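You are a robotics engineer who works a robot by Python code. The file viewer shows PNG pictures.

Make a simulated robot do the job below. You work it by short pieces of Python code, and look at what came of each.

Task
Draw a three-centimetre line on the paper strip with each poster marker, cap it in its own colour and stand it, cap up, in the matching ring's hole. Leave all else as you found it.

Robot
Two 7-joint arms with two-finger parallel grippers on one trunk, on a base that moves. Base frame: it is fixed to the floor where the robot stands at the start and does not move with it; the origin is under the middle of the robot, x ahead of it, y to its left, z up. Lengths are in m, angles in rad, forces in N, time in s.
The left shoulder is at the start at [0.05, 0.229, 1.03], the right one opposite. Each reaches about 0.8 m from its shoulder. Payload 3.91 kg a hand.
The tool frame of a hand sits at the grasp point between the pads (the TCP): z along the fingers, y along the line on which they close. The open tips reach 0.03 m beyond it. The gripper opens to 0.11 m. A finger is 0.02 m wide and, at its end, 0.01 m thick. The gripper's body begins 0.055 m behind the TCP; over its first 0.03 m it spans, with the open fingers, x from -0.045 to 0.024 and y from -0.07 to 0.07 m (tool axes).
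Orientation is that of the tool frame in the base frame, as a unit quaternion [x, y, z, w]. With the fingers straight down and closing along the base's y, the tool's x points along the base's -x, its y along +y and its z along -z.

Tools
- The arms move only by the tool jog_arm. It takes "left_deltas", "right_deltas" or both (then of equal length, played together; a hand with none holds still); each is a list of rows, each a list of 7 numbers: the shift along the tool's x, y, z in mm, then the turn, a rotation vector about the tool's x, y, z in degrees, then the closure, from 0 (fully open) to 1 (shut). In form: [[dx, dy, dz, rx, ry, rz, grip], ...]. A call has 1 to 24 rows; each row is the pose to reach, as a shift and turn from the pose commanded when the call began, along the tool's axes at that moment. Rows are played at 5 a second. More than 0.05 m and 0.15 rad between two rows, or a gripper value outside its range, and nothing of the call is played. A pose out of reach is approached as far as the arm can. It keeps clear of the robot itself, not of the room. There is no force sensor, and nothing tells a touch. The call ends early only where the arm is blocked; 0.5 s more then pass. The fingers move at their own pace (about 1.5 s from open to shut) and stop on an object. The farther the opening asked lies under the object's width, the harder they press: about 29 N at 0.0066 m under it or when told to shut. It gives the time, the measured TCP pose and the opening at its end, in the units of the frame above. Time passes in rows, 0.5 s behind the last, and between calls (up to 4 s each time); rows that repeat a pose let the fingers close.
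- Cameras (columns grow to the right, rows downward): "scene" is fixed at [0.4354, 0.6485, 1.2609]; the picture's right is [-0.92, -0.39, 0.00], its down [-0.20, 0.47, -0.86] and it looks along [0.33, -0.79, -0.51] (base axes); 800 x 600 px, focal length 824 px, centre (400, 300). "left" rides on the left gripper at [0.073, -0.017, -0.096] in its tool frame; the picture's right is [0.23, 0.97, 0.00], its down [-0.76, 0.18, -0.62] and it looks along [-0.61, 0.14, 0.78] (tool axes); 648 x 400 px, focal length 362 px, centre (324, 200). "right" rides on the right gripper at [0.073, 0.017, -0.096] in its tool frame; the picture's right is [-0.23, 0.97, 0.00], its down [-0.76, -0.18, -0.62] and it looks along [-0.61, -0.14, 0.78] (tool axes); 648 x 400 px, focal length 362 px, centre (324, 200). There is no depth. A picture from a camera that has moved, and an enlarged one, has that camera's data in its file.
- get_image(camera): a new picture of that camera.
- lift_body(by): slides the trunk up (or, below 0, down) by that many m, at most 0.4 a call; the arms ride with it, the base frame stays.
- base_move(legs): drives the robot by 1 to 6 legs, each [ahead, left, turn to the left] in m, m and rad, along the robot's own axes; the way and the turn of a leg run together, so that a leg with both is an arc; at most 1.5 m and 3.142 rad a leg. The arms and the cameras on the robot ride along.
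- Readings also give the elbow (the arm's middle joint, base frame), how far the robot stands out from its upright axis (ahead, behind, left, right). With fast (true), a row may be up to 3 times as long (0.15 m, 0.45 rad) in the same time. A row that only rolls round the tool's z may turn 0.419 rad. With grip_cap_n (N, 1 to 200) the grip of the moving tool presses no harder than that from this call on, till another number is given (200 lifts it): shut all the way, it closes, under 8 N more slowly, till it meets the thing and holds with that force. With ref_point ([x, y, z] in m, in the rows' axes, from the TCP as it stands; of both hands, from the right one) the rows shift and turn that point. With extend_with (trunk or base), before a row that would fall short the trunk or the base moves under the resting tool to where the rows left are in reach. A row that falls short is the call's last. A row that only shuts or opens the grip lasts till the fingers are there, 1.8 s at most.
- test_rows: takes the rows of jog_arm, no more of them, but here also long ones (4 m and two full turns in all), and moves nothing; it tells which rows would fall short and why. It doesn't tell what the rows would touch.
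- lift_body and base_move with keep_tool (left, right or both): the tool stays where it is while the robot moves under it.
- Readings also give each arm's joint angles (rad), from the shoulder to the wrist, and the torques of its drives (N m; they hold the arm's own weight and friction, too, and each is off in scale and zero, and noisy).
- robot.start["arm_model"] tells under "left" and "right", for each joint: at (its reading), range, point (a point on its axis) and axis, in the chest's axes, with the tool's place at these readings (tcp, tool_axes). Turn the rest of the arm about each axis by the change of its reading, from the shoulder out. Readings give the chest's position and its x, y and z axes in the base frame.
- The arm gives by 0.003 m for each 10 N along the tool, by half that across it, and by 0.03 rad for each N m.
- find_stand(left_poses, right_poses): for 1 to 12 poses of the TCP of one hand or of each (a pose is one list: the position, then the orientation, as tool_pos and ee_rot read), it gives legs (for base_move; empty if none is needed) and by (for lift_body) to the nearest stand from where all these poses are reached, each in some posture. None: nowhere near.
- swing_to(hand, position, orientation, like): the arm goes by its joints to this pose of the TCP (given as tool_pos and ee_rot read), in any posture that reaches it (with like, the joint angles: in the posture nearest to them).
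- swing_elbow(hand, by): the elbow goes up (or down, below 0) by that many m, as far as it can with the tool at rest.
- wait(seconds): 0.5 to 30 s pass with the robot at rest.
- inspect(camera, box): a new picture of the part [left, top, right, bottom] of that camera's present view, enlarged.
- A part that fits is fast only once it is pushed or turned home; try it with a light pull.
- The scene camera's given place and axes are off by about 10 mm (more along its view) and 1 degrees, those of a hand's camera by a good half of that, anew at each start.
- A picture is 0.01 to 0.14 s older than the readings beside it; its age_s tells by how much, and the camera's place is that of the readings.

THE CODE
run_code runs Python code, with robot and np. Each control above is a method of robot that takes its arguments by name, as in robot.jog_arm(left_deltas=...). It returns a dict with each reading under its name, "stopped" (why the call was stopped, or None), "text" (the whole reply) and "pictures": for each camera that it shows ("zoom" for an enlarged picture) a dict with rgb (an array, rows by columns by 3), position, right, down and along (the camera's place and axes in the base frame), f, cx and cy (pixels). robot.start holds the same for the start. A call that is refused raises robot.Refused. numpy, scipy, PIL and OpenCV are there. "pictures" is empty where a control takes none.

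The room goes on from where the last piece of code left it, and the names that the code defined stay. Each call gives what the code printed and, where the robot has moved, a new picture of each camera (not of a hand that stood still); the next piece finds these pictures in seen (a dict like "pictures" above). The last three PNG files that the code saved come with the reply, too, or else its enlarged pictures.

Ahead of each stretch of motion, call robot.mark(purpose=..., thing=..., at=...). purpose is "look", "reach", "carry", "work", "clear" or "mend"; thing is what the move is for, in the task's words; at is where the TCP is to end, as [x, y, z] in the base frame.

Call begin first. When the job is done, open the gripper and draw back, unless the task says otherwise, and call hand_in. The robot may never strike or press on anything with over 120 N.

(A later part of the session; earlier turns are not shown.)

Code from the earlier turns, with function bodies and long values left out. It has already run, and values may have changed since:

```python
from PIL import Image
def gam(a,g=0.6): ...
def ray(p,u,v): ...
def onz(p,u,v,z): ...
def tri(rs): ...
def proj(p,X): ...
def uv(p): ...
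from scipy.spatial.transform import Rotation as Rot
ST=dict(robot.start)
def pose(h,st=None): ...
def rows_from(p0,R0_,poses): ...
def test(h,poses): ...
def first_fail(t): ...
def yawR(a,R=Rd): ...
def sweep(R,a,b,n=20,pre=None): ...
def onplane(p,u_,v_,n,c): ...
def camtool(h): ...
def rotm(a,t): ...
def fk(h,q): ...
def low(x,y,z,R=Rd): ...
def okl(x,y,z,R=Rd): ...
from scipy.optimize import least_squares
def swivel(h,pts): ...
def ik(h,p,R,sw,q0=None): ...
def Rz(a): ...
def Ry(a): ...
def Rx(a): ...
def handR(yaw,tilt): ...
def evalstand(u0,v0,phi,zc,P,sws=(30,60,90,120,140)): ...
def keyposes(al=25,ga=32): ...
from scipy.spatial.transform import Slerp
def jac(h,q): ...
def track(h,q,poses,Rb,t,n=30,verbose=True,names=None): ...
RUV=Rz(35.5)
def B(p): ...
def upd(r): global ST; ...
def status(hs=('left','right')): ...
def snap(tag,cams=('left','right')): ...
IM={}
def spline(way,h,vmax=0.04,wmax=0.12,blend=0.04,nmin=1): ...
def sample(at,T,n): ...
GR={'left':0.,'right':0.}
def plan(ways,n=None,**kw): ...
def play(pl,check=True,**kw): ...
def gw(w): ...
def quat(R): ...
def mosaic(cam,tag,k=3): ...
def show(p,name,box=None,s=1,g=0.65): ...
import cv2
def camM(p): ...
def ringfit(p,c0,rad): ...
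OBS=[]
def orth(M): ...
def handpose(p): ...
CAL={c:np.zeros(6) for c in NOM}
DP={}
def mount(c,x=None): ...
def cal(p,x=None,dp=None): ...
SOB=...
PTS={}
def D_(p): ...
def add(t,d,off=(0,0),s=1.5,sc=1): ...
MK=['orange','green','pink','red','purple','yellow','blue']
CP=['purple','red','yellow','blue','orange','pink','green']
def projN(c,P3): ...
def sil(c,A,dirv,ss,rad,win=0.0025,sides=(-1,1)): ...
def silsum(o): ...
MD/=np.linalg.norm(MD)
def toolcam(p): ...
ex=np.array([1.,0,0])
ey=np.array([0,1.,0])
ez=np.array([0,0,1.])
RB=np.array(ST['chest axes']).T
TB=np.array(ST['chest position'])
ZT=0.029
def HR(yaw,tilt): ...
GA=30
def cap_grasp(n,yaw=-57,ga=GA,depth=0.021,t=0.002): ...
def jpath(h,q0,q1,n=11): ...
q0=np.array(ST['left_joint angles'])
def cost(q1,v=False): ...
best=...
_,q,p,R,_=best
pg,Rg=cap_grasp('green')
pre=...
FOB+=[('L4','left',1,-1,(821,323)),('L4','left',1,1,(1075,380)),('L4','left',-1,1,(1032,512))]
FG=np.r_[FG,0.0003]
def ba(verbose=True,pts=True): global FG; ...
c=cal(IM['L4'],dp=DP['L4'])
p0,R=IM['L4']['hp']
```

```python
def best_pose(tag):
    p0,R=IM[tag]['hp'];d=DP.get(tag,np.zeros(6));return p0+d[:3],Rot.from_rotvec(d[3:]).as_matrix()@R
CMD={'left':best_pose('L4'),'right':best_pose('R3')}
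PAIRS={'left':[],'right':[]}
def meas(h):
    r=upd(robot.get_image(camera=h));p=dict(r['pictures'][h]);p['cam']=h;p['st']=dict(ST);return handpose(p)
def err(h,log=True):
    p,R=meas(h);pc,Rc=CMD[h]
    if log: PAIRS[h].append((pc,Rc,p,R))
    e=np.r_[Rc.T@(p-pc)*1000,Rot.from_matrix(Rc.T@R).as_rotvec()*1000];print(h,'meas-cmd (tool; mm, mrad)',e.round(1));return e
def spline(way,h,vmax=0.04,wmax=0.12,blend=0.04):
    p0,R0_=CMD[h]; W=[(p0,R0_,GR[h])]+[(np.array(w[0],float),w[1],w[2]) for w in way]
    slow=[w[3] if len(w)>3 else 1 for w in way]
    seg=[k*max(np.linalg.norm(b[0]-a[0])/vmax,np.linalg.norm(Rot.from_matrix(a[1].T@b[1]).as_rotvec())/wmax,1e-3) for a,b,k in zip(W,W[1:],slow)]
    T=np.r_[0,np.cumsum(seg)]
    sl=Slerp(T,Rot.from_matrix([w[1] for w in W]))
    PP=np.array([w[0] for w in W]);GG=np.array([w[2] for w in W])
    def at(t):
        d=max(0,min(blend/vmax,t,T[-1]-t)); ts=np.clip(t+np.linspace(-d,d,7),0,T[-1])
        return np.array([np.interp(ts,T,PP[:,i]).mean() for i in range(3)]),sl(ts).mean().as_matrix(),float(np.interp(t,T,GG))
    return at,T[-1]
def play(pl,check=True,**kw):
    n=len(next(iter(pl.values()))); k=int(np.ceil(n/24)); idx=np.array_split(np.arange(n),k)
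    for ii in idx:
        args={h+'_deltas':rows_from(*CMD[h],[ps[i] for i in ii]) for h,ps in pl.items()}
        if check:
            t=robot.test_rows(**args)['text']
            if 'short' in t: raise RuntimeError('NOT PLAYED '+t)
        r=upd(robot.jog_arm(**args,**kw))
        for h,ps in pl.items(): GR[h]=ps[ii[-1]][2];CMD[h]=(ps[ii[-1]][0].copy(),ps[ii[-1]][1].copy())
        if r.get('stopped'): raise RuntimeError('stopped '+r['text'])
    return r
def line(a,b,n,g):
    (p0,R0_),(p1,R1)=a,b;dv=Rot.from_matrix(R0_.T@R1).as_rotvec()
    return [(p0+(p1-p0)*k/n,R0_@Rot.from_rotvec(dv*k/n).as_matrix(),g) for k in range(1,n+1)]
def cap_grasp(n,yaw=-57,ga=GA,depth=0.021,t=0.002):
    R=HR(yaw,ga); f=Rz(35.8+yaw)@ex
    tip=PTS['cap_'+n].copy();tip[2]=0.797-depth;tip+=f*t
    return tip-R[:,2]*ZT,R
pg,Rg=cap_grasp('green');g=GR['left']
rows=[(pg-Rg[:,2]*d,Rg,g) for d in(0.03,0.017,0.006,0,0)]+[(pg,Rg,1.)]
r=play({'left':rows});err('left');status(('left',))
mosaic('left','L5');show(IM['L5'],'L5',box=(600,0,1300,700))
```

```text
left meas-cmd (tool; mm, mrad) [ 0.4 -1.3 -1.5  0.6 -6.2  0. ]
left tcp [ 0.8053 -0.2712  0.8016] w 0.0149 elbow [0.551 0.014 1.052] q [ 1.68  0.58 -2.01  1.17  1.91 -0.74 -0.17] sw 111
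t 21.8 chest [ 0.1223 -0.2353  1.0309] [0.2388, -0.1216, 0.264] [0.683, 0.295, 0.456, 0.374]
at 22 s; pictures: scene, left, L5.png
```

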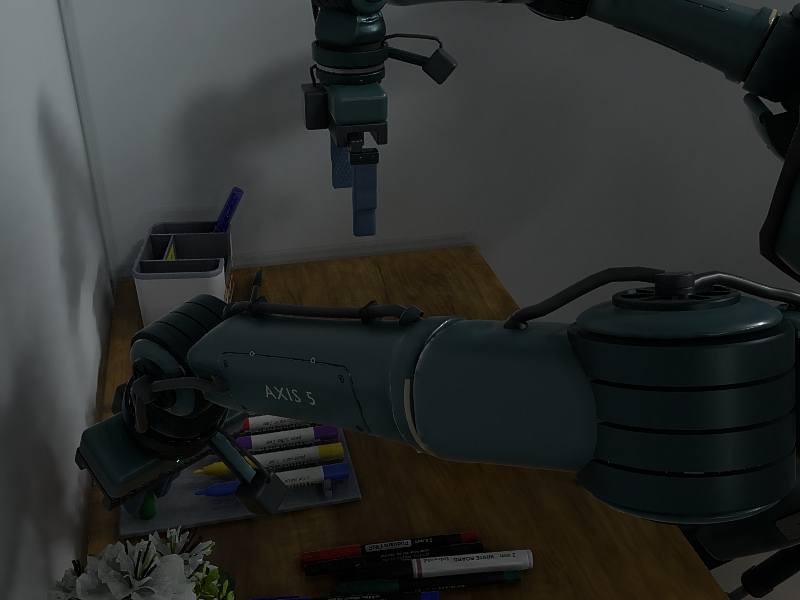

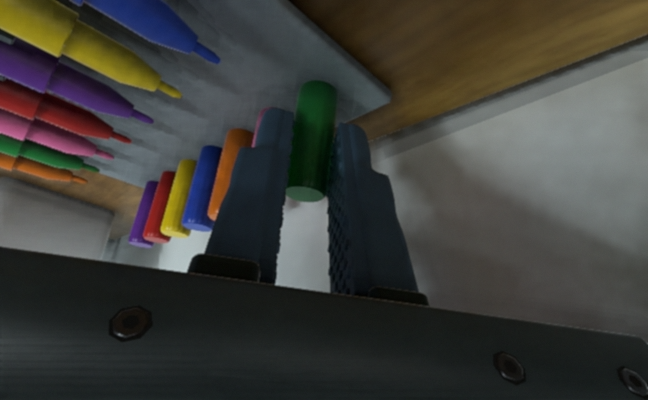

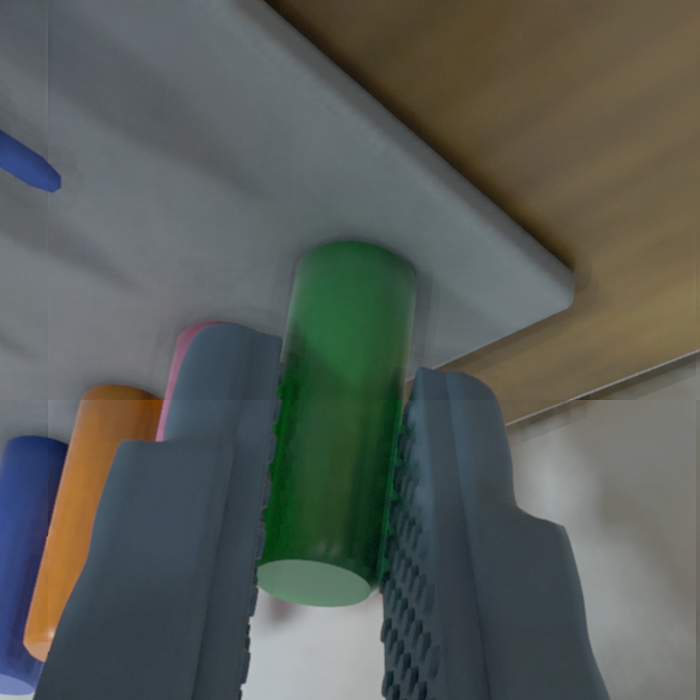

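```python
AL=25;SG=0.050;ZG=0.021;LM=0.1293
def refresh():
    global MD,MZ,REAR
    tips=np.array([PTS['tip_'+n] for n in MK]);rears=np.array([PTS['rear_'+n] for n in MK[:5]])
    MD=(tips[:5]-rears).mean(0);MD[2]=0;MD/=np.linalg.norm(MD);MZ=(tips[:,2].mean()+rears[:,2].mean())/2
    REAR={}
    for n in MK:
        a=PTS['tip_'+n]-MD*LM
        if 'rear_'+n in PTS: a=(a+PTS['rear_'+n])/2
        a[2]=MZ;REAR[n]=a
refresh()
def mk_grasp(n,al=AL):
    R=handR(np.degrees(np.arctan2(MD[1],MD[0])),al);return REAR[n]+MD*SG-R[:,2]*ZG,R
def Lwait():
    R=HR(-65,15);return B([0.67,-0.17,1.10])-R[:,2]*ZT,R
pm,Rm_=mk_grasp('green');pl_,Rl_=CMD['left']
robot.mark(purpose='reach',thing='green poster marker',at=list(pm))
r=play(plan({'left':[(pl_+[0,0,0.05],Rl_,1.,2.5),(pl_+B([-0.04,0,0.15]),Rl_,1.),(*Lwait(),1.)],
             'right':[(pm+[0,0,0.07],Rm_,gw(0.017)),(pm+[0,0,0.024],Rm_,gw(0.017),2)]}))
err('left');err('right');status()
mosaic('right','R4');mosaic('left','L6');show(IM['R4'],'R4',box=(300,0,1600,900));show(IM['L6'],'L6',box=(200,0,1400,900))
```

```text
left meas-cmd (tool; mm, mrad) [ 2.5  2.2 -2.6  4.7 -4.   1.9]
right meas-cmd (tool; mm, mrad) [ 0.8 -0.3 -0.1  4.7  0.2  1.8]
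left tcp [ 0.6667 -0.1599  1.1294] w 0.0148 elbow [0.475 0.101 1.194] q [ 2.39  0.78 -1.9   1.39  2.13 -1.68 -0.17] sw 98
right tcp [ 0.6849 -0.4186  0.8116] w 0.0166 elbow [ 0.372 -0.597  1.042] q [ 1.62  0.15 -1.81  1.25  1.37 -1.06  0.84] sw 103
t 25.1 chest [ 0.1233 -0.2345  1.0305] [0.2388, -0.1216, 0.264] [0.618, 0.295, 0.504, 0.323]
at 25 s; pictures: scene, right, left, R4.png, L6.png
```

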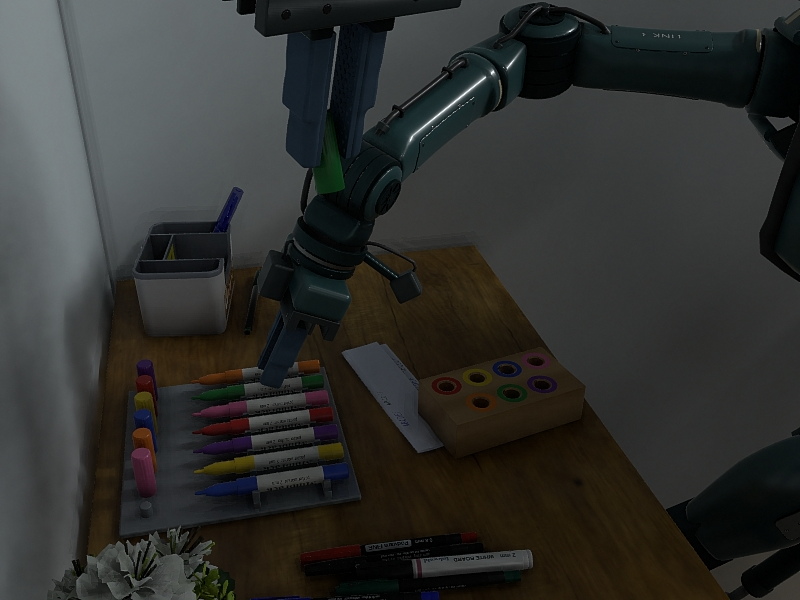

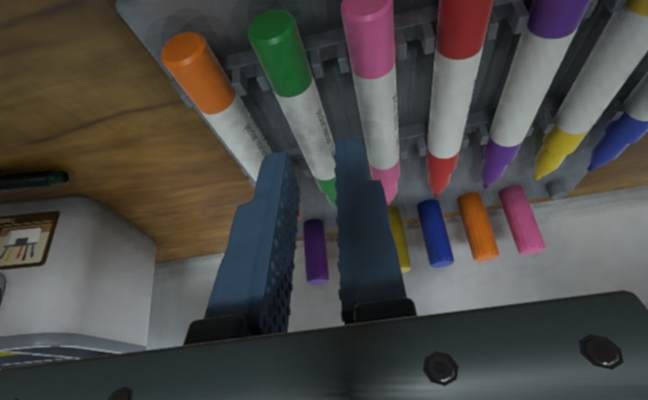

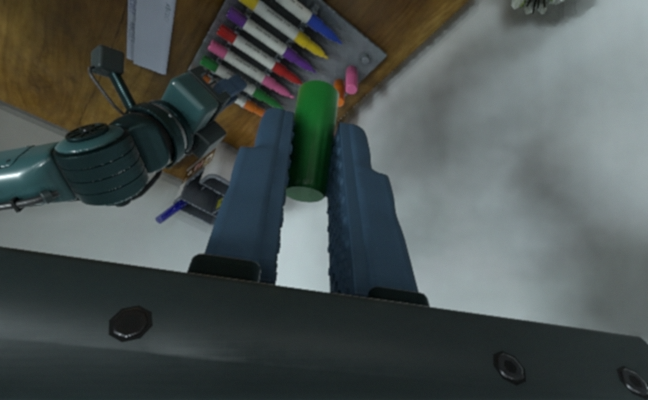

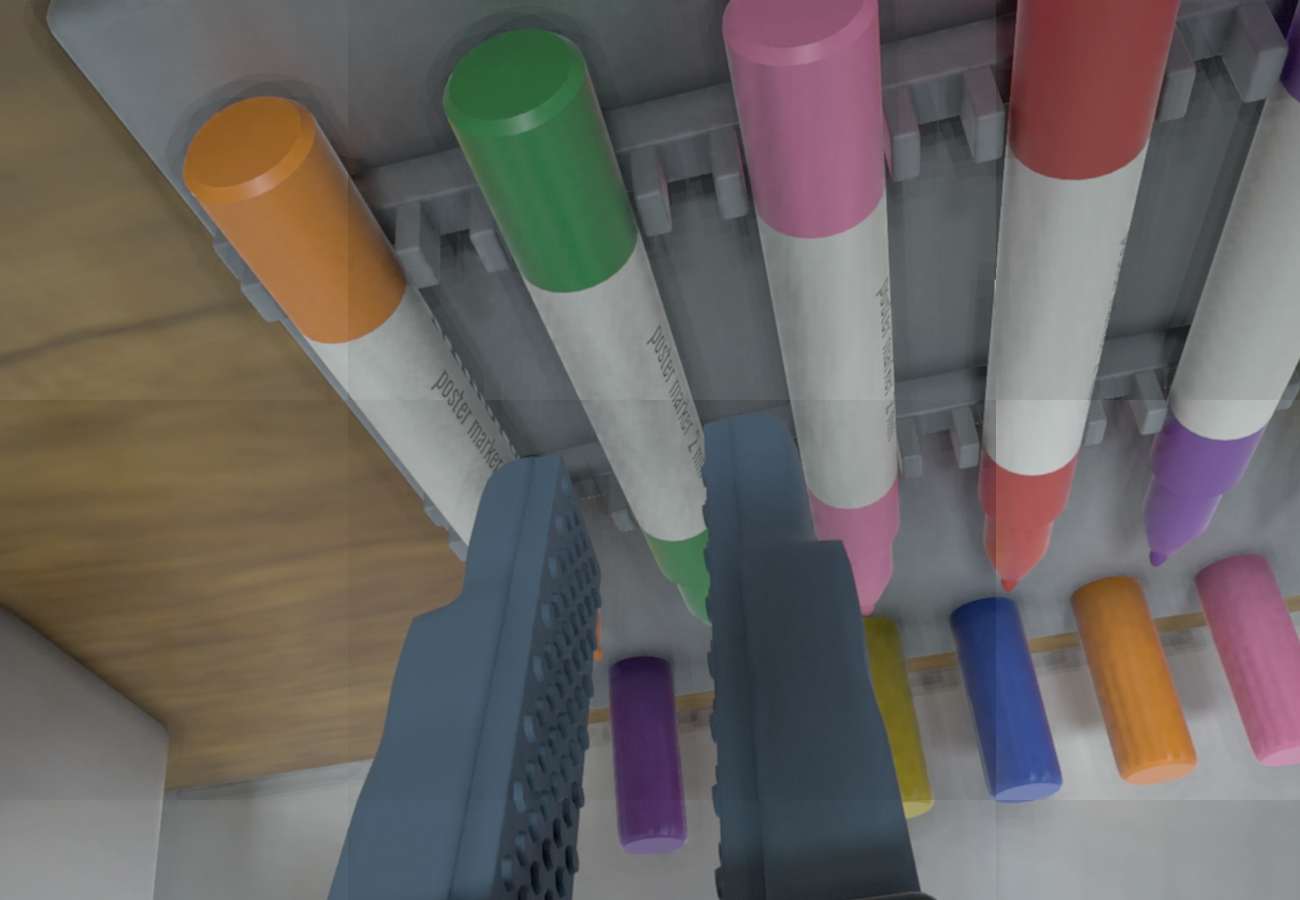

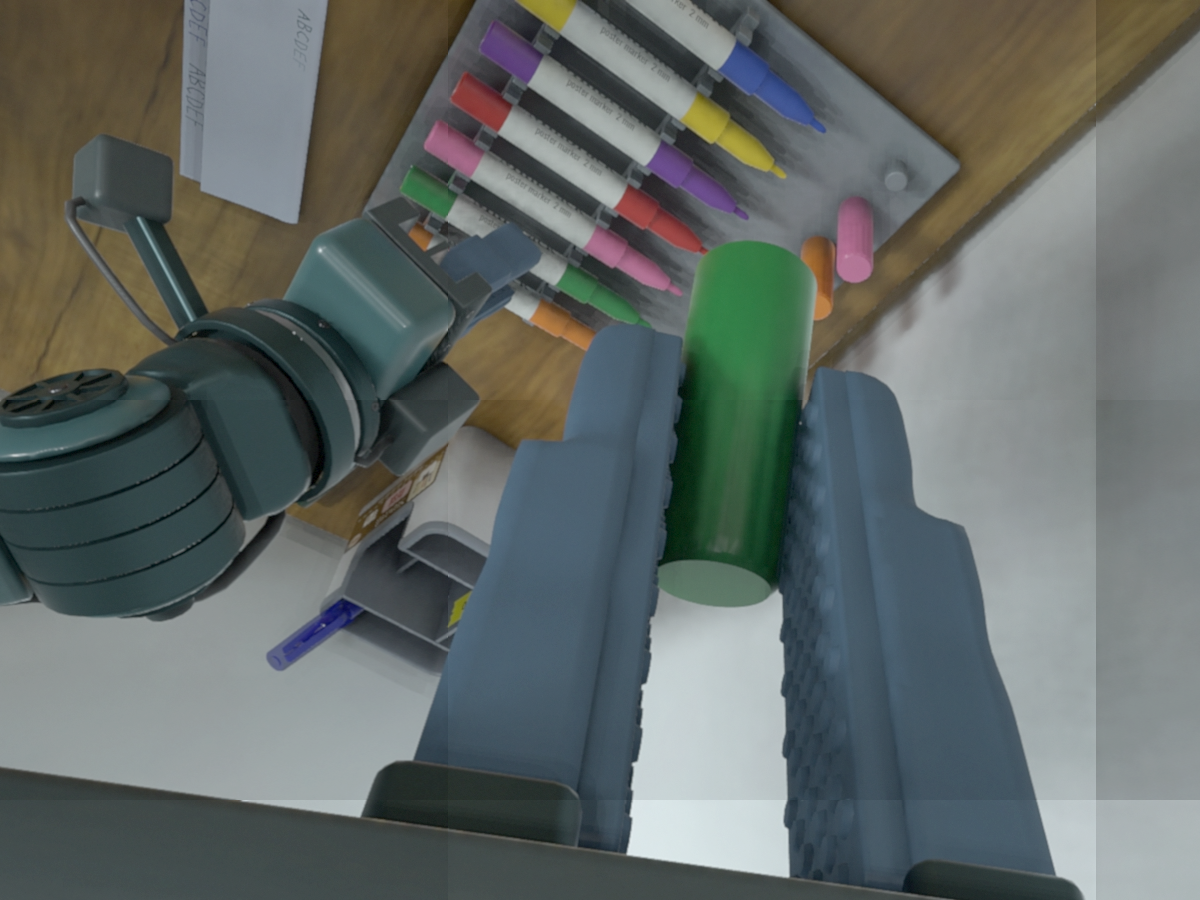

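```python
add('R4',dict(rear_orange=(247,143),rear_green=(516,77),tip_red=(1009,586),tip_purple=(1157,561),cap_purple=(652,845),cap_blue=(1029,792),cap_orange=(1160,772)),(300,0),2.5)
add('L6',dict(p1=(298,223),p2=(201,190),p3=(180,175),tip_blue=(825,131),tip_yellow=(785,177),tip_purple=(747,218),cap_pink=(855,268)),(200,0),1.5)
FOB+=[('R4','right',1,-1,(861,456)),('R4','right',1,1,(1005,424))]
OBS[:]=[o for o in OBS if not(o[0]=='L4' and o[1]=='tFL')]
ba(pts=['cap_pink','tip_green','rear_green','ring_green','p1','p2','p3','knot']);refresh()
def mk_in_tool(tag,n):
    """marker axis in the right tool frame, from its silhouette"""
    p=IM[tag];cal(p);p0,R=best_pose(tag);c=toolcam(p)
    A=R.T@(REAR[n]-p0);d=R.T@MD
    o=sil(c,A,d,np.linspace(0.004,0.055,30),0.0072,0.003)
    o=o[(o[:,0]<0.014)|(o[:,0]>0.023)]
    def res(x): return x[0]+x[1]*(o[:,0]-SG)+o[:,1]*x[2]-o[:,2]
    s=least_squares(res,[0,0,0.0072],loss='cauchy',f_scale=0.0001)
    X=A+d*SG;nn=np.cross(d,X-c['position']);nn/=np.linalg.norm(nn)
    print('lateral %.2f mm, slope %.1f mrad, dia %.2f, res %.2f'%(s.x[0]*1e3,s.x[1]*1e3,s.x[2]*2e3,np.median(abs(s.fun))*1e3))
    X=X+ey*s.x[0]/nn[1];d=d+ey*s.x[1]/nn[1];print('grip point in tool',X*1000,'dir',d)
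    return X,d
X,d=mk_in_tool('R4','green')
c=toolcam(IM['R4'])
print('finger edges',[onplane(c,px[0]+300,px[1],ex,0.0095)*1000 for px in[(561,456),(705,424),(487,480),(796,440)]])
```

```text
cost 45.99151417140757 227
[('R1', 'finger', array([-0.3,  4.4])), ('R1', 'finger', array([-1.7, -5.4])), ('L1', 'finger', array([-1. ,  4.6])), ('L4', 'finger', array([2.8, 2.5])), ('S2', 'sfinger', array([5.1, 5.3])), ('S2', 'sfinger', array([ 0.4, -3.8])), ('S2', 'sfinger', array([-3.7,  1.9]))]
left [-0.0068  0.0054  0.0074 -0.0023  0.0096  0.0033] [0.0003 0.0003 0.0011 0.0014 0.0015 0.0014]
right [ 0.003   0.0029  0.0071  0.0023  0.0021 -0.0049] [0.0004 0.0004 0.0012 0.0021 0.0019 0.0016]
scene [ 0.0103 -0.0164 -0.0057  0.0123  0.0135 -0.0071] [0.0015 0.0013 0.0017 0.0022 0.0021 0.0013]
fg [0.0096 0.0302 0.0008] [0.0001 0.0011 0.0002]
{'L1': array([-0.2, -0.5, -0.1, -0.2,  0. , -0.8]), 'L3': array([ 0.1,  0.2,  0.2,  0. , -0.1,  0.4]), 'L4': array([ 0.1, -0.6,  0. , -0.1,  0. ,  0. ]), 'L6': array([-0. ,  0.2, -0.1,  0.4,  0.1,  0.2]), 'R1': array([ 0.4,  0. ,  0.2, -0.2, -0.1,  0.1]), 'R2': array([-0.2,  0.1,  0.6,  0.9, -0.5, -0.2]), 'R3': array([ 0.1,  0.1,  0.1,  0.1,  0.1, -0.3]), 'R4': array([-0. ,  0.3, -0.7, -0.3,  0.2,  0.2]), 'zr0': array([-0.3,  0. , -0.3, -0.1,  0.5,  0.1])}
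cap_pink [ 0.8132 -0.3089  0.797 ]; tip_green [ 0.7741 -0.4173  0.7684]; rear_green [ 0.6452 -0.4179  0.7682]; ring_green [ 0.4765 -0.3327  0.7894]; p1 [ 0.6141 -0.4897  0.7512]; p2 [ 0.5725 -0.4991  0.7544]; p3 [ 0.5621 -0.5017  0.7492]; knot [ 0.4426 -0.245   0.749 ]; 
sd pt [0.0007 0.0005 0.0011]
lateral -0.19 mm, slope -0.7 mrad, dia 14.16, res 0.01
grip point in tool [ 9.25    0.2216 42.3597] dir [-0.9066  0.0023  0.4221]
finger edges [array([ 9.5   , -9.2217, 30.1735]), array([ 9.5   ,  9.3507, 30.9925]), array([  9.5   , -18.7071,  27.8532]), array([ 9.5   , 20.0632, 22.9623])]
at 25 s; pictures: none, as the robot has not moved
```

```python
ZT=0.030;ZG=0.022
pc,Rc=CMD['right'];dl=X-np.array([0,0,ZG]);g=GR['right']
pt=pc+Rc@dl
r=play({'right':[(pc+(pt-pc)*f,Rc,g) for f in(0.2,0.5,0.8,1,1)]})
err('right');status(('right',))
mosaic('right','R5');show(IM['R5'],'R5',box=(300,0,1600,900))
X5,d5=mk_in_tool('R5','green')
```

```text
right meas-cmd (tool; mm, mrad) [-0.9  0.4  0.3  3.5  0.4  1.8]
right tcp [ 0.6871 -0.4173  0.7896] w 0.0166 elbow [ 0.374 -0.594  1.028] q [ 1.58  0.14 -1.82  1.22  1.34 -1.03  0.85] sw 102
t 26.2 chest [ 0.1233 -0.2344  1.0305] [0.2388, -0.1216, 0.264] [0.619, 0.295, 0.504, 0.32]
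lateral -0.71 mm, slope -0.1 mrad, dia 14.19, res 0.02
grip point in tool [ 1.8117 -1.0837 22.3021] dir [-0.9065  0.0026  0.4222]
at 26 s; pictures: scene, right, R5.png
```

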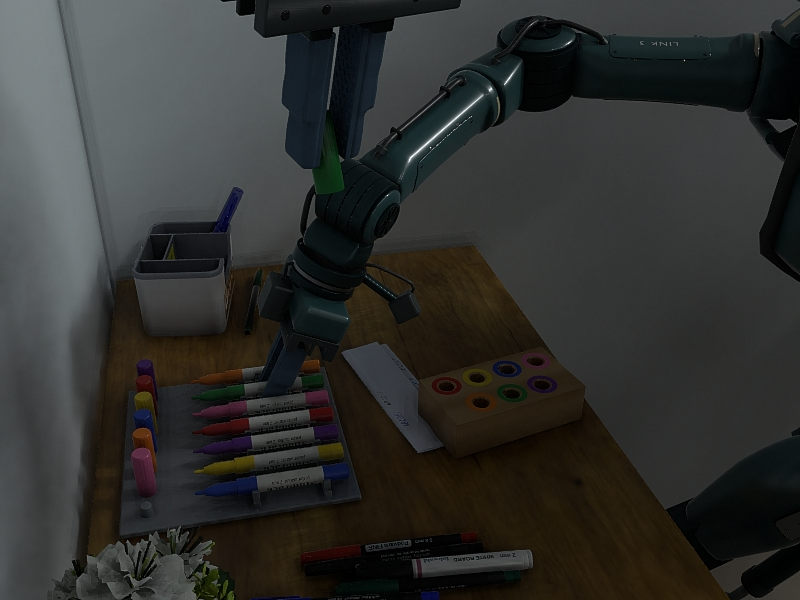

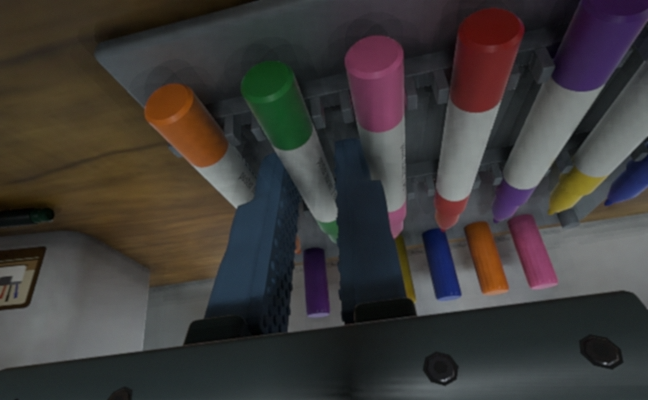

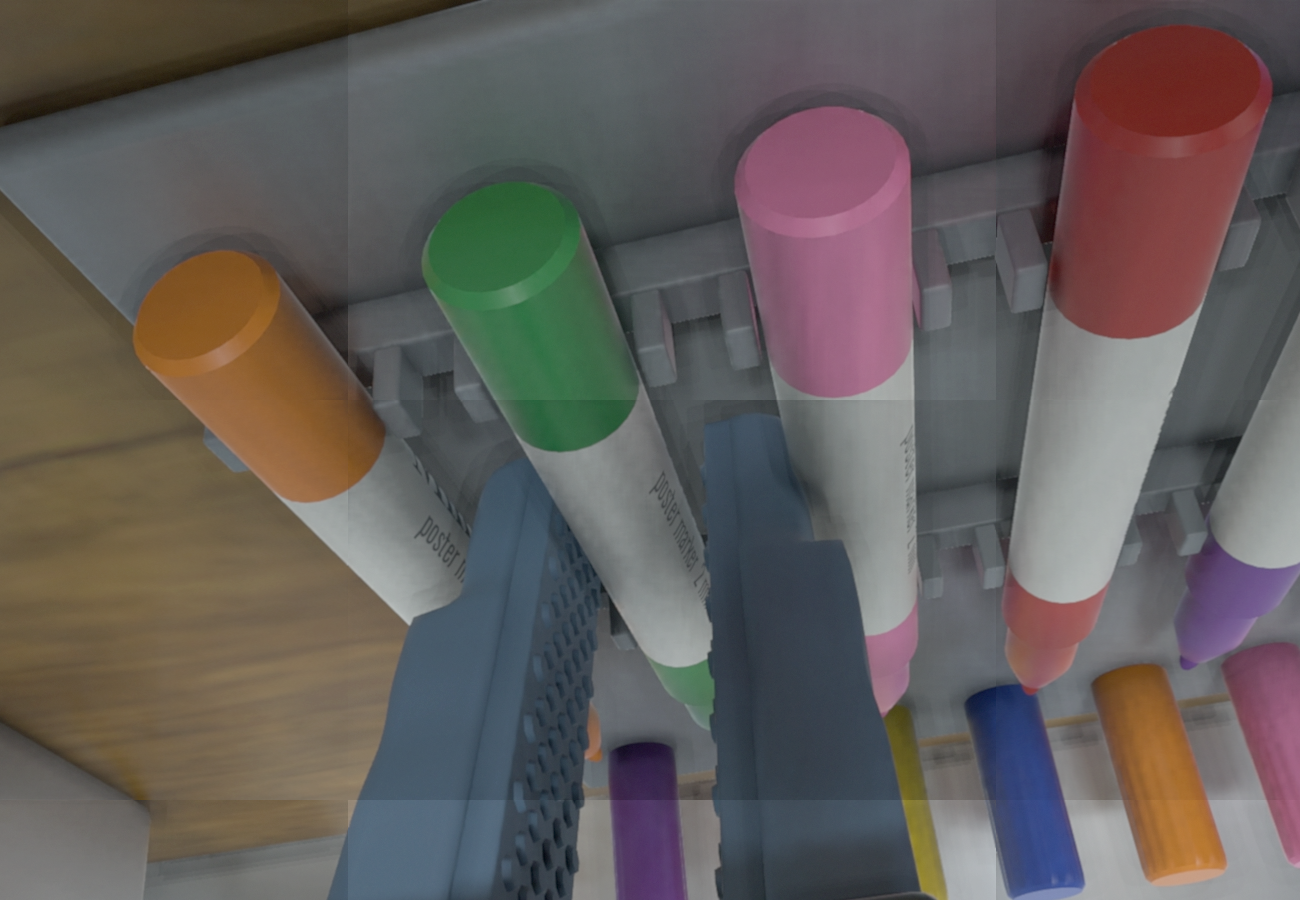

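```python
pc,Rc=CMD['right'];pt=pc+Rc@np.array([0,-0.001,0])
r=play({'right':[(pt,Rc,GR['right']),(pt,Rc,1.)]})
err('right');status(('right',))
mosaic('right','R6');show(IM['R6'],'R6',box=(600,100,1200,800))
X6,d6=mk_in_tool('R6','green')
```

```text
right meas-cmd (tool; mm, mrad) [ 0.2  0.5 -0.2  3.5 -0.8  0.9]
right tcp [ 0.6854 -0.4179  0.7898] w 0.0124 elbow [ 0.375 -0.595  1.03 ] q [ 1.58  0.14 -1.82  1.22  1.33 -1.03  0.85] sw 102
t 26.9 chest [ 0.1232 -0.2344  1.0305] [0.2389, -0.1215, 0.264] [0.618, 0.295, 0.504, 0.321]
lateral -0.62 mm, slope -8.3 mrad, dia 14.26, res 0.03
grip point in tool [ 0.7955 -0.1237 22.786 ] dir [-0.906  -0.0067  0.4233]
at 27 s; pictures: scene, right, R6.png
```

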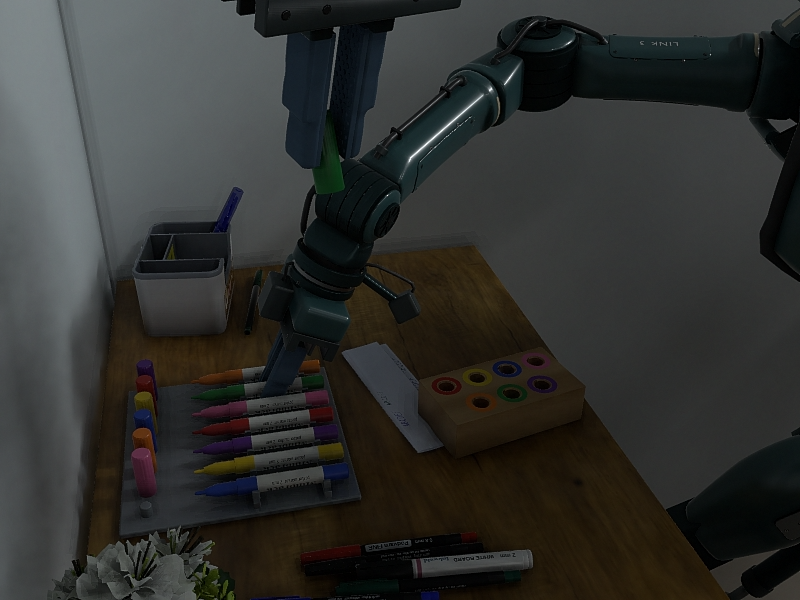

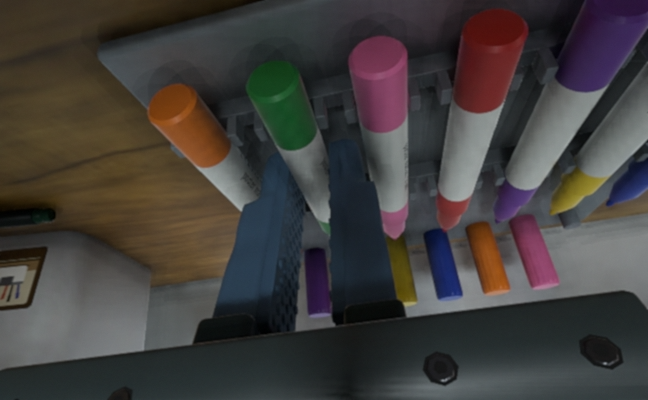

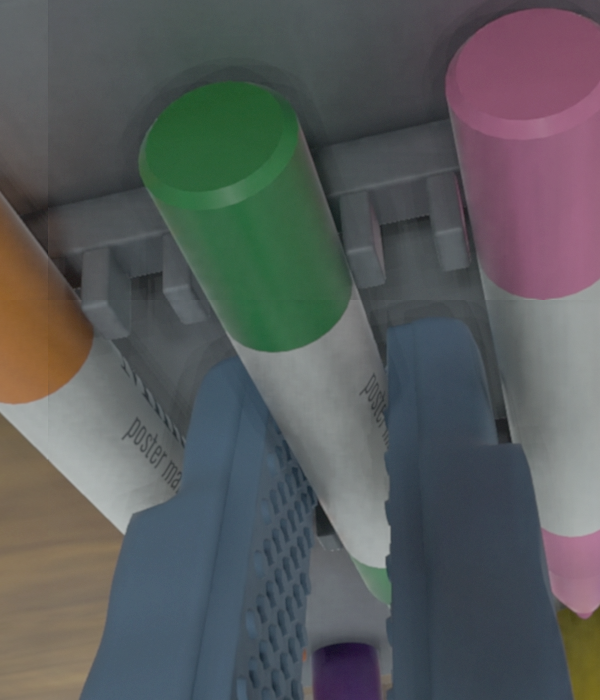

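```python
def boxd(P,lo,hi):
    q=np.maximum(np.array(lo)-P,P-np.array(hi));return np.linalg.norm(np.maximum(q,0),axis=1)+np.minimum(q.max(1),0)
def capd(P,a,b,r):
    a=np.array(a);b=np.array(b);t=np.clip((P-a)@(b-a)/((b-a)@(b-a)+1e-12),0,1);return np.linalg.norm(P-a-np.outer(t,b-a),axis=1)-r
def handparts(h,w):
    s=-1 if h=='left' else 1
    return {'fing':lambda P:np.minimum(boxd(np.c_[P[:,0],abs(P[:,1]),P[:,2]],(-.01,w/2,0),(.01,w/2+.011,.03)),boxd(np.c_[P[:,0],abs(P[:,1]),P[:,2]],(-.01,w/2,-.055),(.01,w/2+.016,.002))),
     'body':lambda P:np.minimum(boxd(P,(-.025,-.06,-.1),(.025,.06,-.055)),boxd(P,(-.046,-.03,-.105),(0,.03,-.06))),
     'wrist':lambda P:capd(P,(0,0,-.135),(0,0,-.19),.05),
     'cam':lambda P:np.minimum(capd(P,(.083,.02*s,-.106),(.083,.02*s,-.107),.025),capd(P,(.03,.01*s,-.125),(.083,.02*s,-.11),.01))}
def cylpts(a,b,r,n=12):
    a=np.array(a);b=np.array(b);d=(b-a)/np.linalg.norm(b-a);e1=np.cross(d,[0.3,0.5,0.8]);e1/=np.linalg.norm(e1);e2=np.cross(d,e1)
    return np.array([a+(b-a)*t+r*(np.cos(k)*e1+np.sin(k)*e2) for t in np.linspace(0,1,n) for k in np.linspace(0,6.283,12,endpoint=False)])
STAND=[];ONTRAY=set(MK)-{'green'};CAPS=set(CP)-{'green'}
def grid(lo,hi,st=0.01):
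    g=np.stack(np.meshgrid(*[np.linspace(a,b,max(1,int((b-a)/st)+1)) for a,b in zip(lo,hi)]),-1).reshape(-1,3);return g@RUV.T
FIXED={'wall':grid((.874,-.7,.76),(.874,0,1.3),.015),'penholder':grid((.745,-.69,.76),(.85,-.565,.85),.012),'pen':cylpts(B([.78,-.66,.83]),B([.74,-.68,.90]),.008),
 'plant':np.vstack([grid((.74,-.125,.8),(.87,-.01,.91),.012),cylpts(B([.77,-.15,.8]),B([.78,-.12,.85]),.015)]),
 'block':grid((.40,-.405,.79),(.56,-.295,.79),.008),'rwall':grid((.3,-.735,.76),(.87,-.735,1.3),.02)}
def obstacles(skip=()):
    O=dict(FIXED)
    for n in STAND: O['st_'+n]=cylpts(PTS['ring_'+n],PTS['ring_'+n]+[0,0,0.105],.008,22)
    for n in CAPS: O['cap_'+n]=cylpts(PTS['cap_'+n],PTS['cap_'+n]-[0,0,0.043],.008)
    for n in ONTRAY: O['mk_'+n]=cylpts(REAR[n],REAR[n]+MD*0.125,.0072,26)
    return {k:v for k,v in O.items() if k not in skip}
HELD={'left':None,'right':None}   # (a,b,r) capsule in the tool frame
def clear(pl,skip=(),lim=0.02):
    O=obstacles(skip);out={}
    n=len(next(iter(pl.values())))
    for h,ps in pl.items():
        o='left' if h=='right' else 'right'
        for i,(p,R,g) in enumerate(ps):
            w=max(0.11*(1-g),0.014 if HELD[h] else 0);parts=handparts(h,w)
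            if HELD[h]: parts['held']=lambda P,H=HELD[h]:capd(P,*H)
            po,Ro,go=pl[o][i] if o in pl else (*CMD[o],GR[o]);s=-1 if o=='left' else 1
            loc=np.vstack([grid((-.025,-.06,-.1),(.025,.06,-.055),.02)@RUV,grid((-.01,-.025,-.05),(.01,.025,.03),.01)@RUV,cylpts((0,0,-.1),(0,0,-.235),.048,6),cylpts((.083,.02*s,-.085),(.083,.02*s,-.127),.022,3),grid((-.046,-.03,-.105),(-.046,.03,-.06),.02)@RUV]+([cylpts(*HELD[o])] if HELD[o] else []))
            OO=dict(O);OO['other']=loc@Ro.T+po
            for k,P in OO.items():
                Pl=(P-p)@R
                if np.min(np.linalg.norm(Pl-[0,0,-.08],axis=1))>0.26: continue
                for pn,f in parts.items():
                    d=f(Pl).min()
                    if d<lim and d<out.get((h,pn,k),(9,))[0]: out[h,pn,k]=(d,i)
    print('rows',n,'close:',[(f'{k[0][0]}-{k[1]}/{k[2]}',round(v[0]*1000),v[1]) for k,v in out.items()])
    return out
GP=np.array([0.0008,-0.0001,0.0225]);GD=np.array([-0.9062,-0.006,0.4228]);GD/=np.linalg.norm(GD)
def tiptool(): return GP+GD*(LM-SG)
HELD['right']=(GP-GD*(SG-0.007),GP+GD*(LM-SG-0.007),0.0072)
P1=PTS['p1'].copy();LD=PTS['p4']-P1;LD[2]=0;LD/=np.linalg.norm(LD);AC=np.array([LD[1],-LD[0],0])
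def line_pt(k,a,z): 
    p=P1+LD*(0.072-0.0103*k)-AC*a;p[2]=z;return p
RDRAW=HR(8,-30)
def tip_pose(pt,R=None):
    R=RDRAW if R is None else R;return pt-R@tiptool(),R
print(D_(line_pt(0,0.007,0)),D_(line_pt(0,0.039,0)),np.degrees(np.arctan2(AC[1],AC[0]))-35.8)
pc,Rc=CMD['right']
hov=tip_pose(line_pt(0,0.007,0.764))
pl=plan({'right':[(pc+[0,0,0.035],Rc,1.,2),(*tip_pose(line_pt(0,-0.015,0.81)),1.),(*hov,1.,1.5)]})
clear(pl)
print(robot.test_rows(right_deltas=rows_from(*CMD['right'],pl['right']))['text'])
q=track('right',ST['right_joint angles'],[(p,R) for p,R,g in pl['right']],RB,TB,n=3,verbose=False);print(q)
```

```text
[ 0.5909 -0.4212  0.    ] [ 0.5598 -0.4285  0.    ] 12.827855327672232
rows 14 close: [('r-fing/mk_pink', 3, 0), ('r-held/mk_pink', 14, 0), ('r-fing/mk_orange', 1, 0), ('r-held/mk_orange', 12, 0), ('r-held/block', 15, 13)]
every row is in reach
[ 1.6189 -0.0036 -1.7386  0.9152  1.9287 -1.9459  0.4426]
at 27 s; pictures: scene
```

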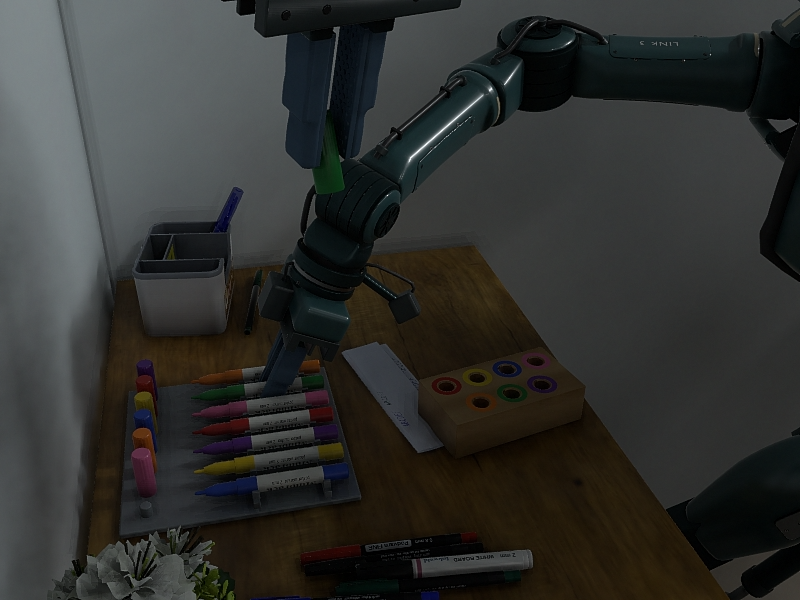

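```python
a,b,d=PTS['bA'],PTS['bB'],PTS['bD']
FIXED['block']=np.array([a+(b-a)*s+(d-a)*t for s in np.linspace(0,1,20) for t in np.linspace(0,1,11)])
RDRAW=HR(8,-27)
hov=tip_pose(line_pt(0,0.007,0.762))
pl=plan({'right':[(pc+[0,0,0.035],Rc,1.,2),(*tip_pose(line_pt(0,-0.015,0.81)),1.),(*hov,1.,1.5)]})
robot.mark(purpose='carry',thing='green poster marker',at=list(hov[0]))
r=play(pl);err('right');status(('right',))
def zoom(cam,X,half,tag=None):
    r=upd(robot.get_image(camera=cam));p=dict(r['pictures'][cam]);p['cam']=cam;p['st']=dict(ST)
    x,y=proj(cal(p),X);H,W=p['rgb'].shape[:2];hy=half*H/W
    x=np.clip(x,half,W-half);y=np.clip(y,hy,H-hy)
    z=dict(robot.inspect(camera=cam,box=[float(x-half),float(y-hy),float(x+half),float(y+hy)])['pictures']['zoom']);z['cam']=cam;z['st']=dict(ST)
    if tag: IM[tag]=z
    return z
def mark_on(z,pts,name,g=0.6):
    im=gam(z['rgb'],g).copy();c=cal(z)
    for X in pts:
        x,y=proj(c,X);cv2.drawMarker(im,(int(round(x-.5)),int(round(y-.5))),(255,0,0),cv2.MARKER_CROSS,9,1)
    Image.fromarray(im).save(name+'.png')
p,R=meas('right');tipw=p+R@tiptool();print('tip',D_(tipw))
zs=zoom('scene',tipw,66,'d0s');zl=zoom('left',tipw,54,'d0l')
mark_on(zs,[tipw],'a');mark_on(zl,[tipw],'b');mosaic('right','R7');show(IM['R7'],'R7',box=(600,100,1200,800))
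```

```text
right meas-cmd (tool; mm, mrad) [-1.3 -2.  -0.5 -1.   4.  -1.9]
right tcp [ 0.5548 -0.428   0.8445] w 0.0124 elbow [ 0.384 -0.566  1.056] q [ 1.67  0.04 -1.83  1.02  2.   -1.84  0.47] sw 105
t 30.0 chest [ 0.1233 -0.2344  1.0308] [0.2389, -0.1215, 0.264] [0.604, 0.295, 0.504, 0.295]
tip [ 0.5922 -0.4229  0.7617]
at 30 s; pictures: scene, right, a.png, b.png, R7.png
```

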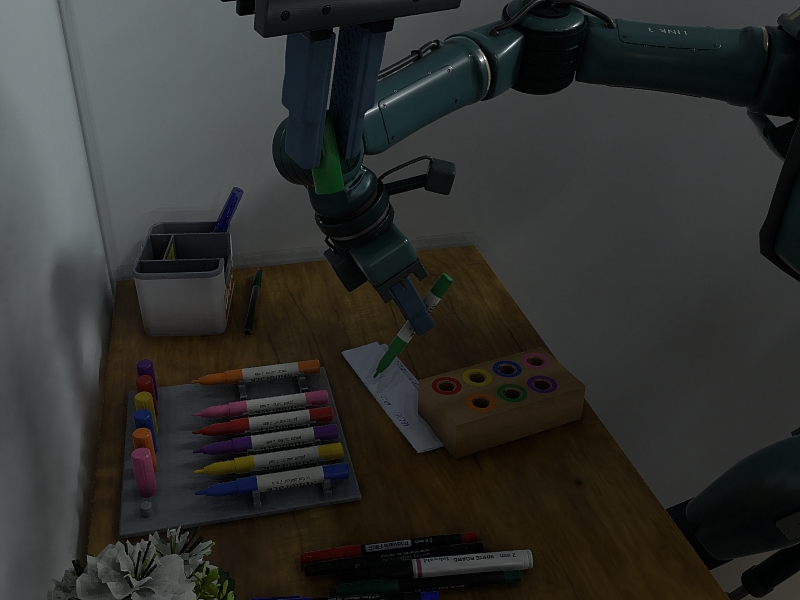

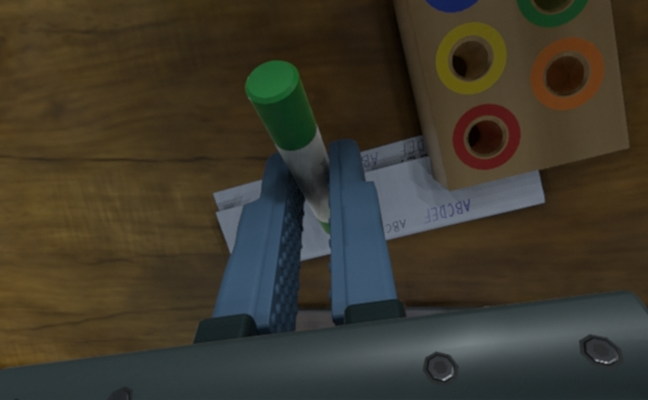

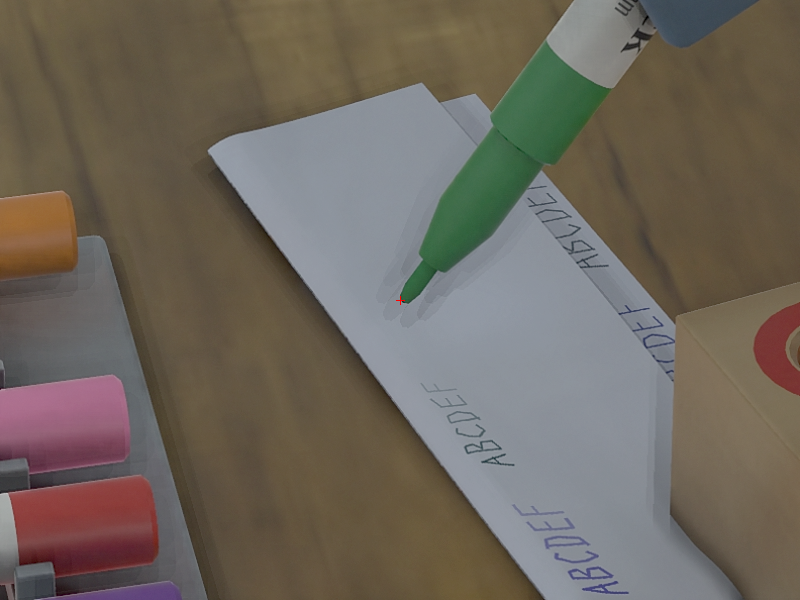

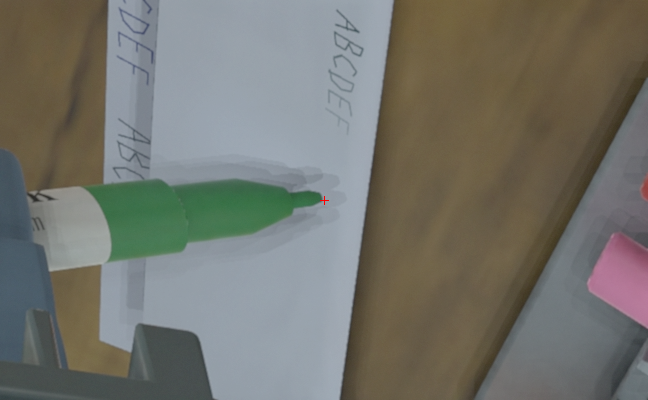

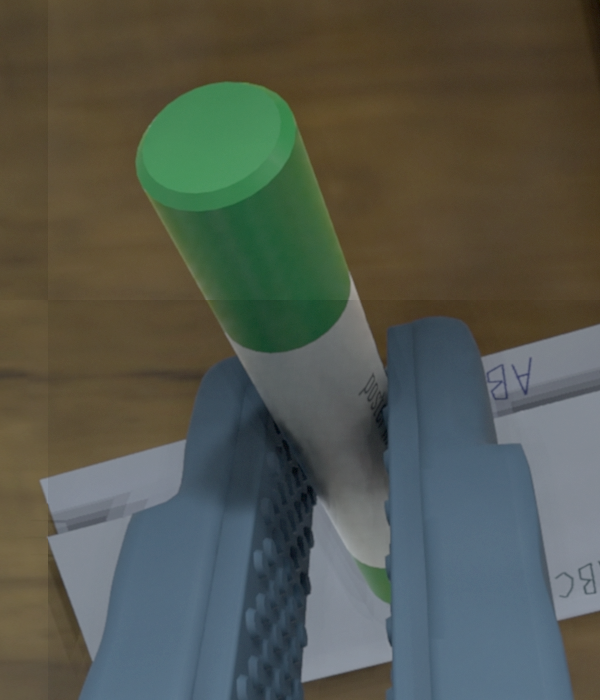

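```python
def ortho(c,ls,as_,z):
    Lg,Ag=np.meshgrid(ls,as_);P=P1+Lg[...,None]*LD-Ag[...,None]*AC;P[...,2]=z
    uu,vv=projN(c,P.reshape(-1,3))
    return cv2.remap(c['rgb'],(uu-.5).reshape(Lg.shape).astype(np.float32),(vv-.5).reshape(Lg.shape).astype(np.float32),cv2.INTER_LINEAR)
def hp(a):
    a=a.astype(np.float32).mean(2);a=cv2.GaussianBlur(a,(0,0),1.5)-cv2.GaussianBlur(a,(0,0),8);return (a-a.mean())/a.std()
c1=cal(IM['d0s']);c2=cal(IM['R2'],dp=DP['R2'])
for (l0,l1,a0,a1) in[(0.078,0.10,0.003,0.012),(0.113,0.13,0.003,0.014)]:
    ls=np.arange(l0,l1,0.0001);as_=np.arange(a0,a1,0.0001)
    zs_=np.arange(0.748,0.760,0.0003);sc=[(hp(ortho(c1,ls,as_,z))*hp(ortho(c2,ls,as_,z))).mean() for z in zs_]
    print('text height',zs_[np.argmax(sc)],max(sc))
print('tip tri',[D_(tri([ray(cal(IM['d0s']),403.5,302),ray(cal(IM['d0l']),323,199)])[0])])
SBOX=[310.,330.,442.,429.]
def szoom():
    z=dict(robot.inspect(camera='scene',box=SBOX)['pictures']['zoom']);z['cam']='scene';return z
def gmask(z):
    a=z['rgb'].astype(np.float32);s=a.sum(2)+10;return (a.max(2)-a.min(2))/s
def track_tip(z0,z1,px):
    x,y=int(px[0]),int(px[1]);m0,m1=gmask(z0),gmask(z1)
    T=m0[y-130:y-12,x-5:x+110];res=cv2.matchTemplate(m1,T,cv2.TM_CCOEFF_NORMED);_,mx,_,l=cv2.minMaxLoc(res)
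    def sub(a,b,c): return 0.5*(a-c)/(a-2*b+c)
    return np.array([l[0]+sub(*res[l[1],l[0]-1:l[0]+2])-(x-5),l[1]+sub(*res[l[1]-1:l[1]+2,l[0]])-(y-130)]),mx
z0=szoom();px0=proj(cal(z0),tipw);print(px0,proj(cal(z0),tipw-[0,0,0.001])-px0)
pc,Rc=CMD['right']
robot.mark(purpose='work',thing='line on the paper strip, green',at=list(pc-[0,0,0.007]))
r=play({'right':[(pc-[0,0,d],Rc,1.) for d in(0.002,0.004,0.005)]})
err('right');p,R=meas('right');print('tip',D_(p+R@tiptool()),ST['right_joint torques'])
z1=szoom();print(track_tip(z0,z1,px0));show(z1,'a',box=(250,150,600,400),s=2)
```

```text
text height 0.7518999999999996 0.51478535
text height 0.7542999999999993 0.24834603
tip tri [array([ 0.5918, -0.4232,  0.7611])]
[383.3312 288.6205] [0.0197 4.8267]
right meas-cmd (tool; mm, mrad) [ 0.1 -1.4  0.2 -2.2  3.2 -0.4]
tip [ 0.5906 -0.4225  0.7567] [11.99, 0.13, 3.65, -0.8, 0.17, -0.13, -0.02]
(array([ 4.015 , 26.9741], dtype=float32), 0.9956225752830505)
at 31 s; pictures: scene, right, a.png
```

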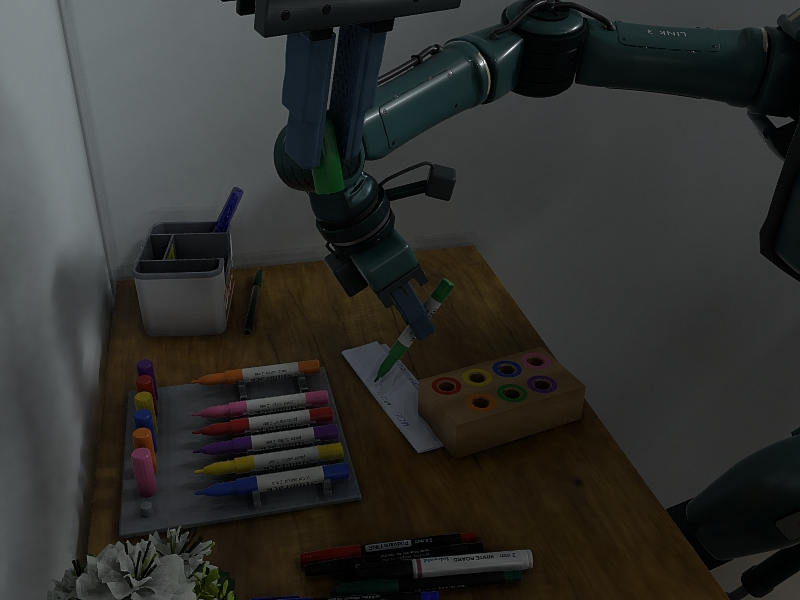

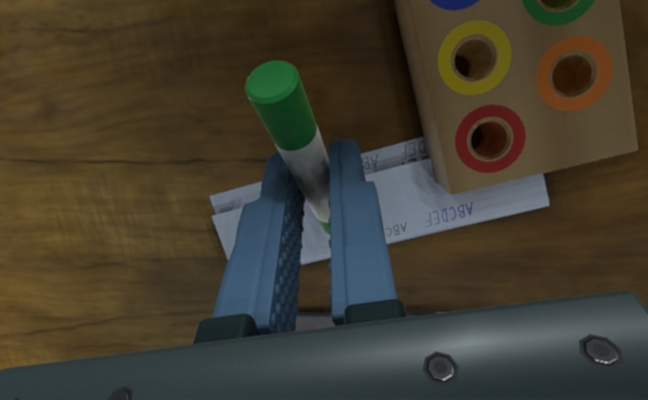

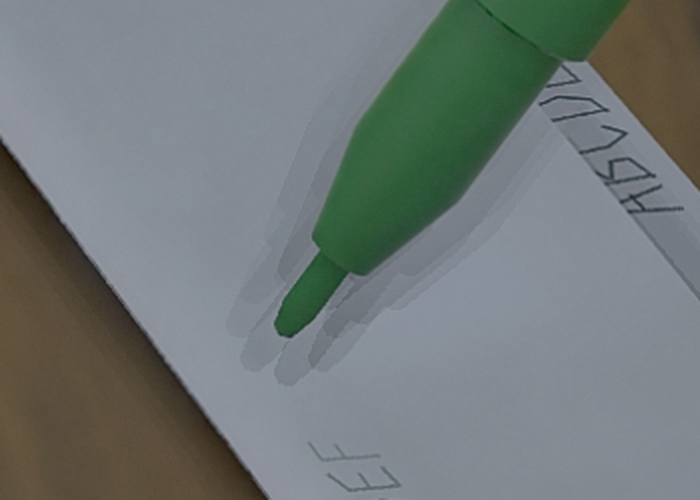

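```python
def down(d,n=2):
    pc,Rc=CMD['right'];play({'right':[(pc-[0,0,d*k/n],Rc,1.) for k in range(1,n+1)]})
    err('right',False);p,R=meas('right');print('cmd tip z %.4f'%(CMD['right'][0]+Rc@tiptool())[2],'tip',D_(p+R@tiptool()),ST['right_joint torques'])
    z=szoom();t=track_tip(z0,z,px0);print(t);return z,t[0]
z2,t2=down(0.003)
show(z2,'a',box=(300,220,500,380),s=3)
if t2[1]>27+12:
    z3,t3=down(0.0015,1);show(z3,'b',box=(300,220,500,380),s=3)
```

```text
right meas-cmd (tool; mm, mrad) [-0.7 -1.   0.9 -1.3  2.1 -0.8]
cmd tip z 0.7540 tip [ 0.5911 -0.4221  0.7528] [11.9, 0.35, 3.89, -0.8, 0.17, -0.13, -0.03]
(array([ 3.9007, 39.6702], dtype=float32), 0.9936615228652954)
right meas-cmd (tool; mm, mrad) [-0.2 -0.5  0.  -1.6  2.  -0.6]
cmd tip z 0.7525 tip [ 0.591  -0.4216  0.7523] [11.98, -0.05, 3.67, -0.9, 0.18, -0.2, 0.03]
(array([ 4.7106, 48.6974], dtype=float32), 0.9924551248550415)
at 32 s; pictures: scene, right, a.png, b.png
```

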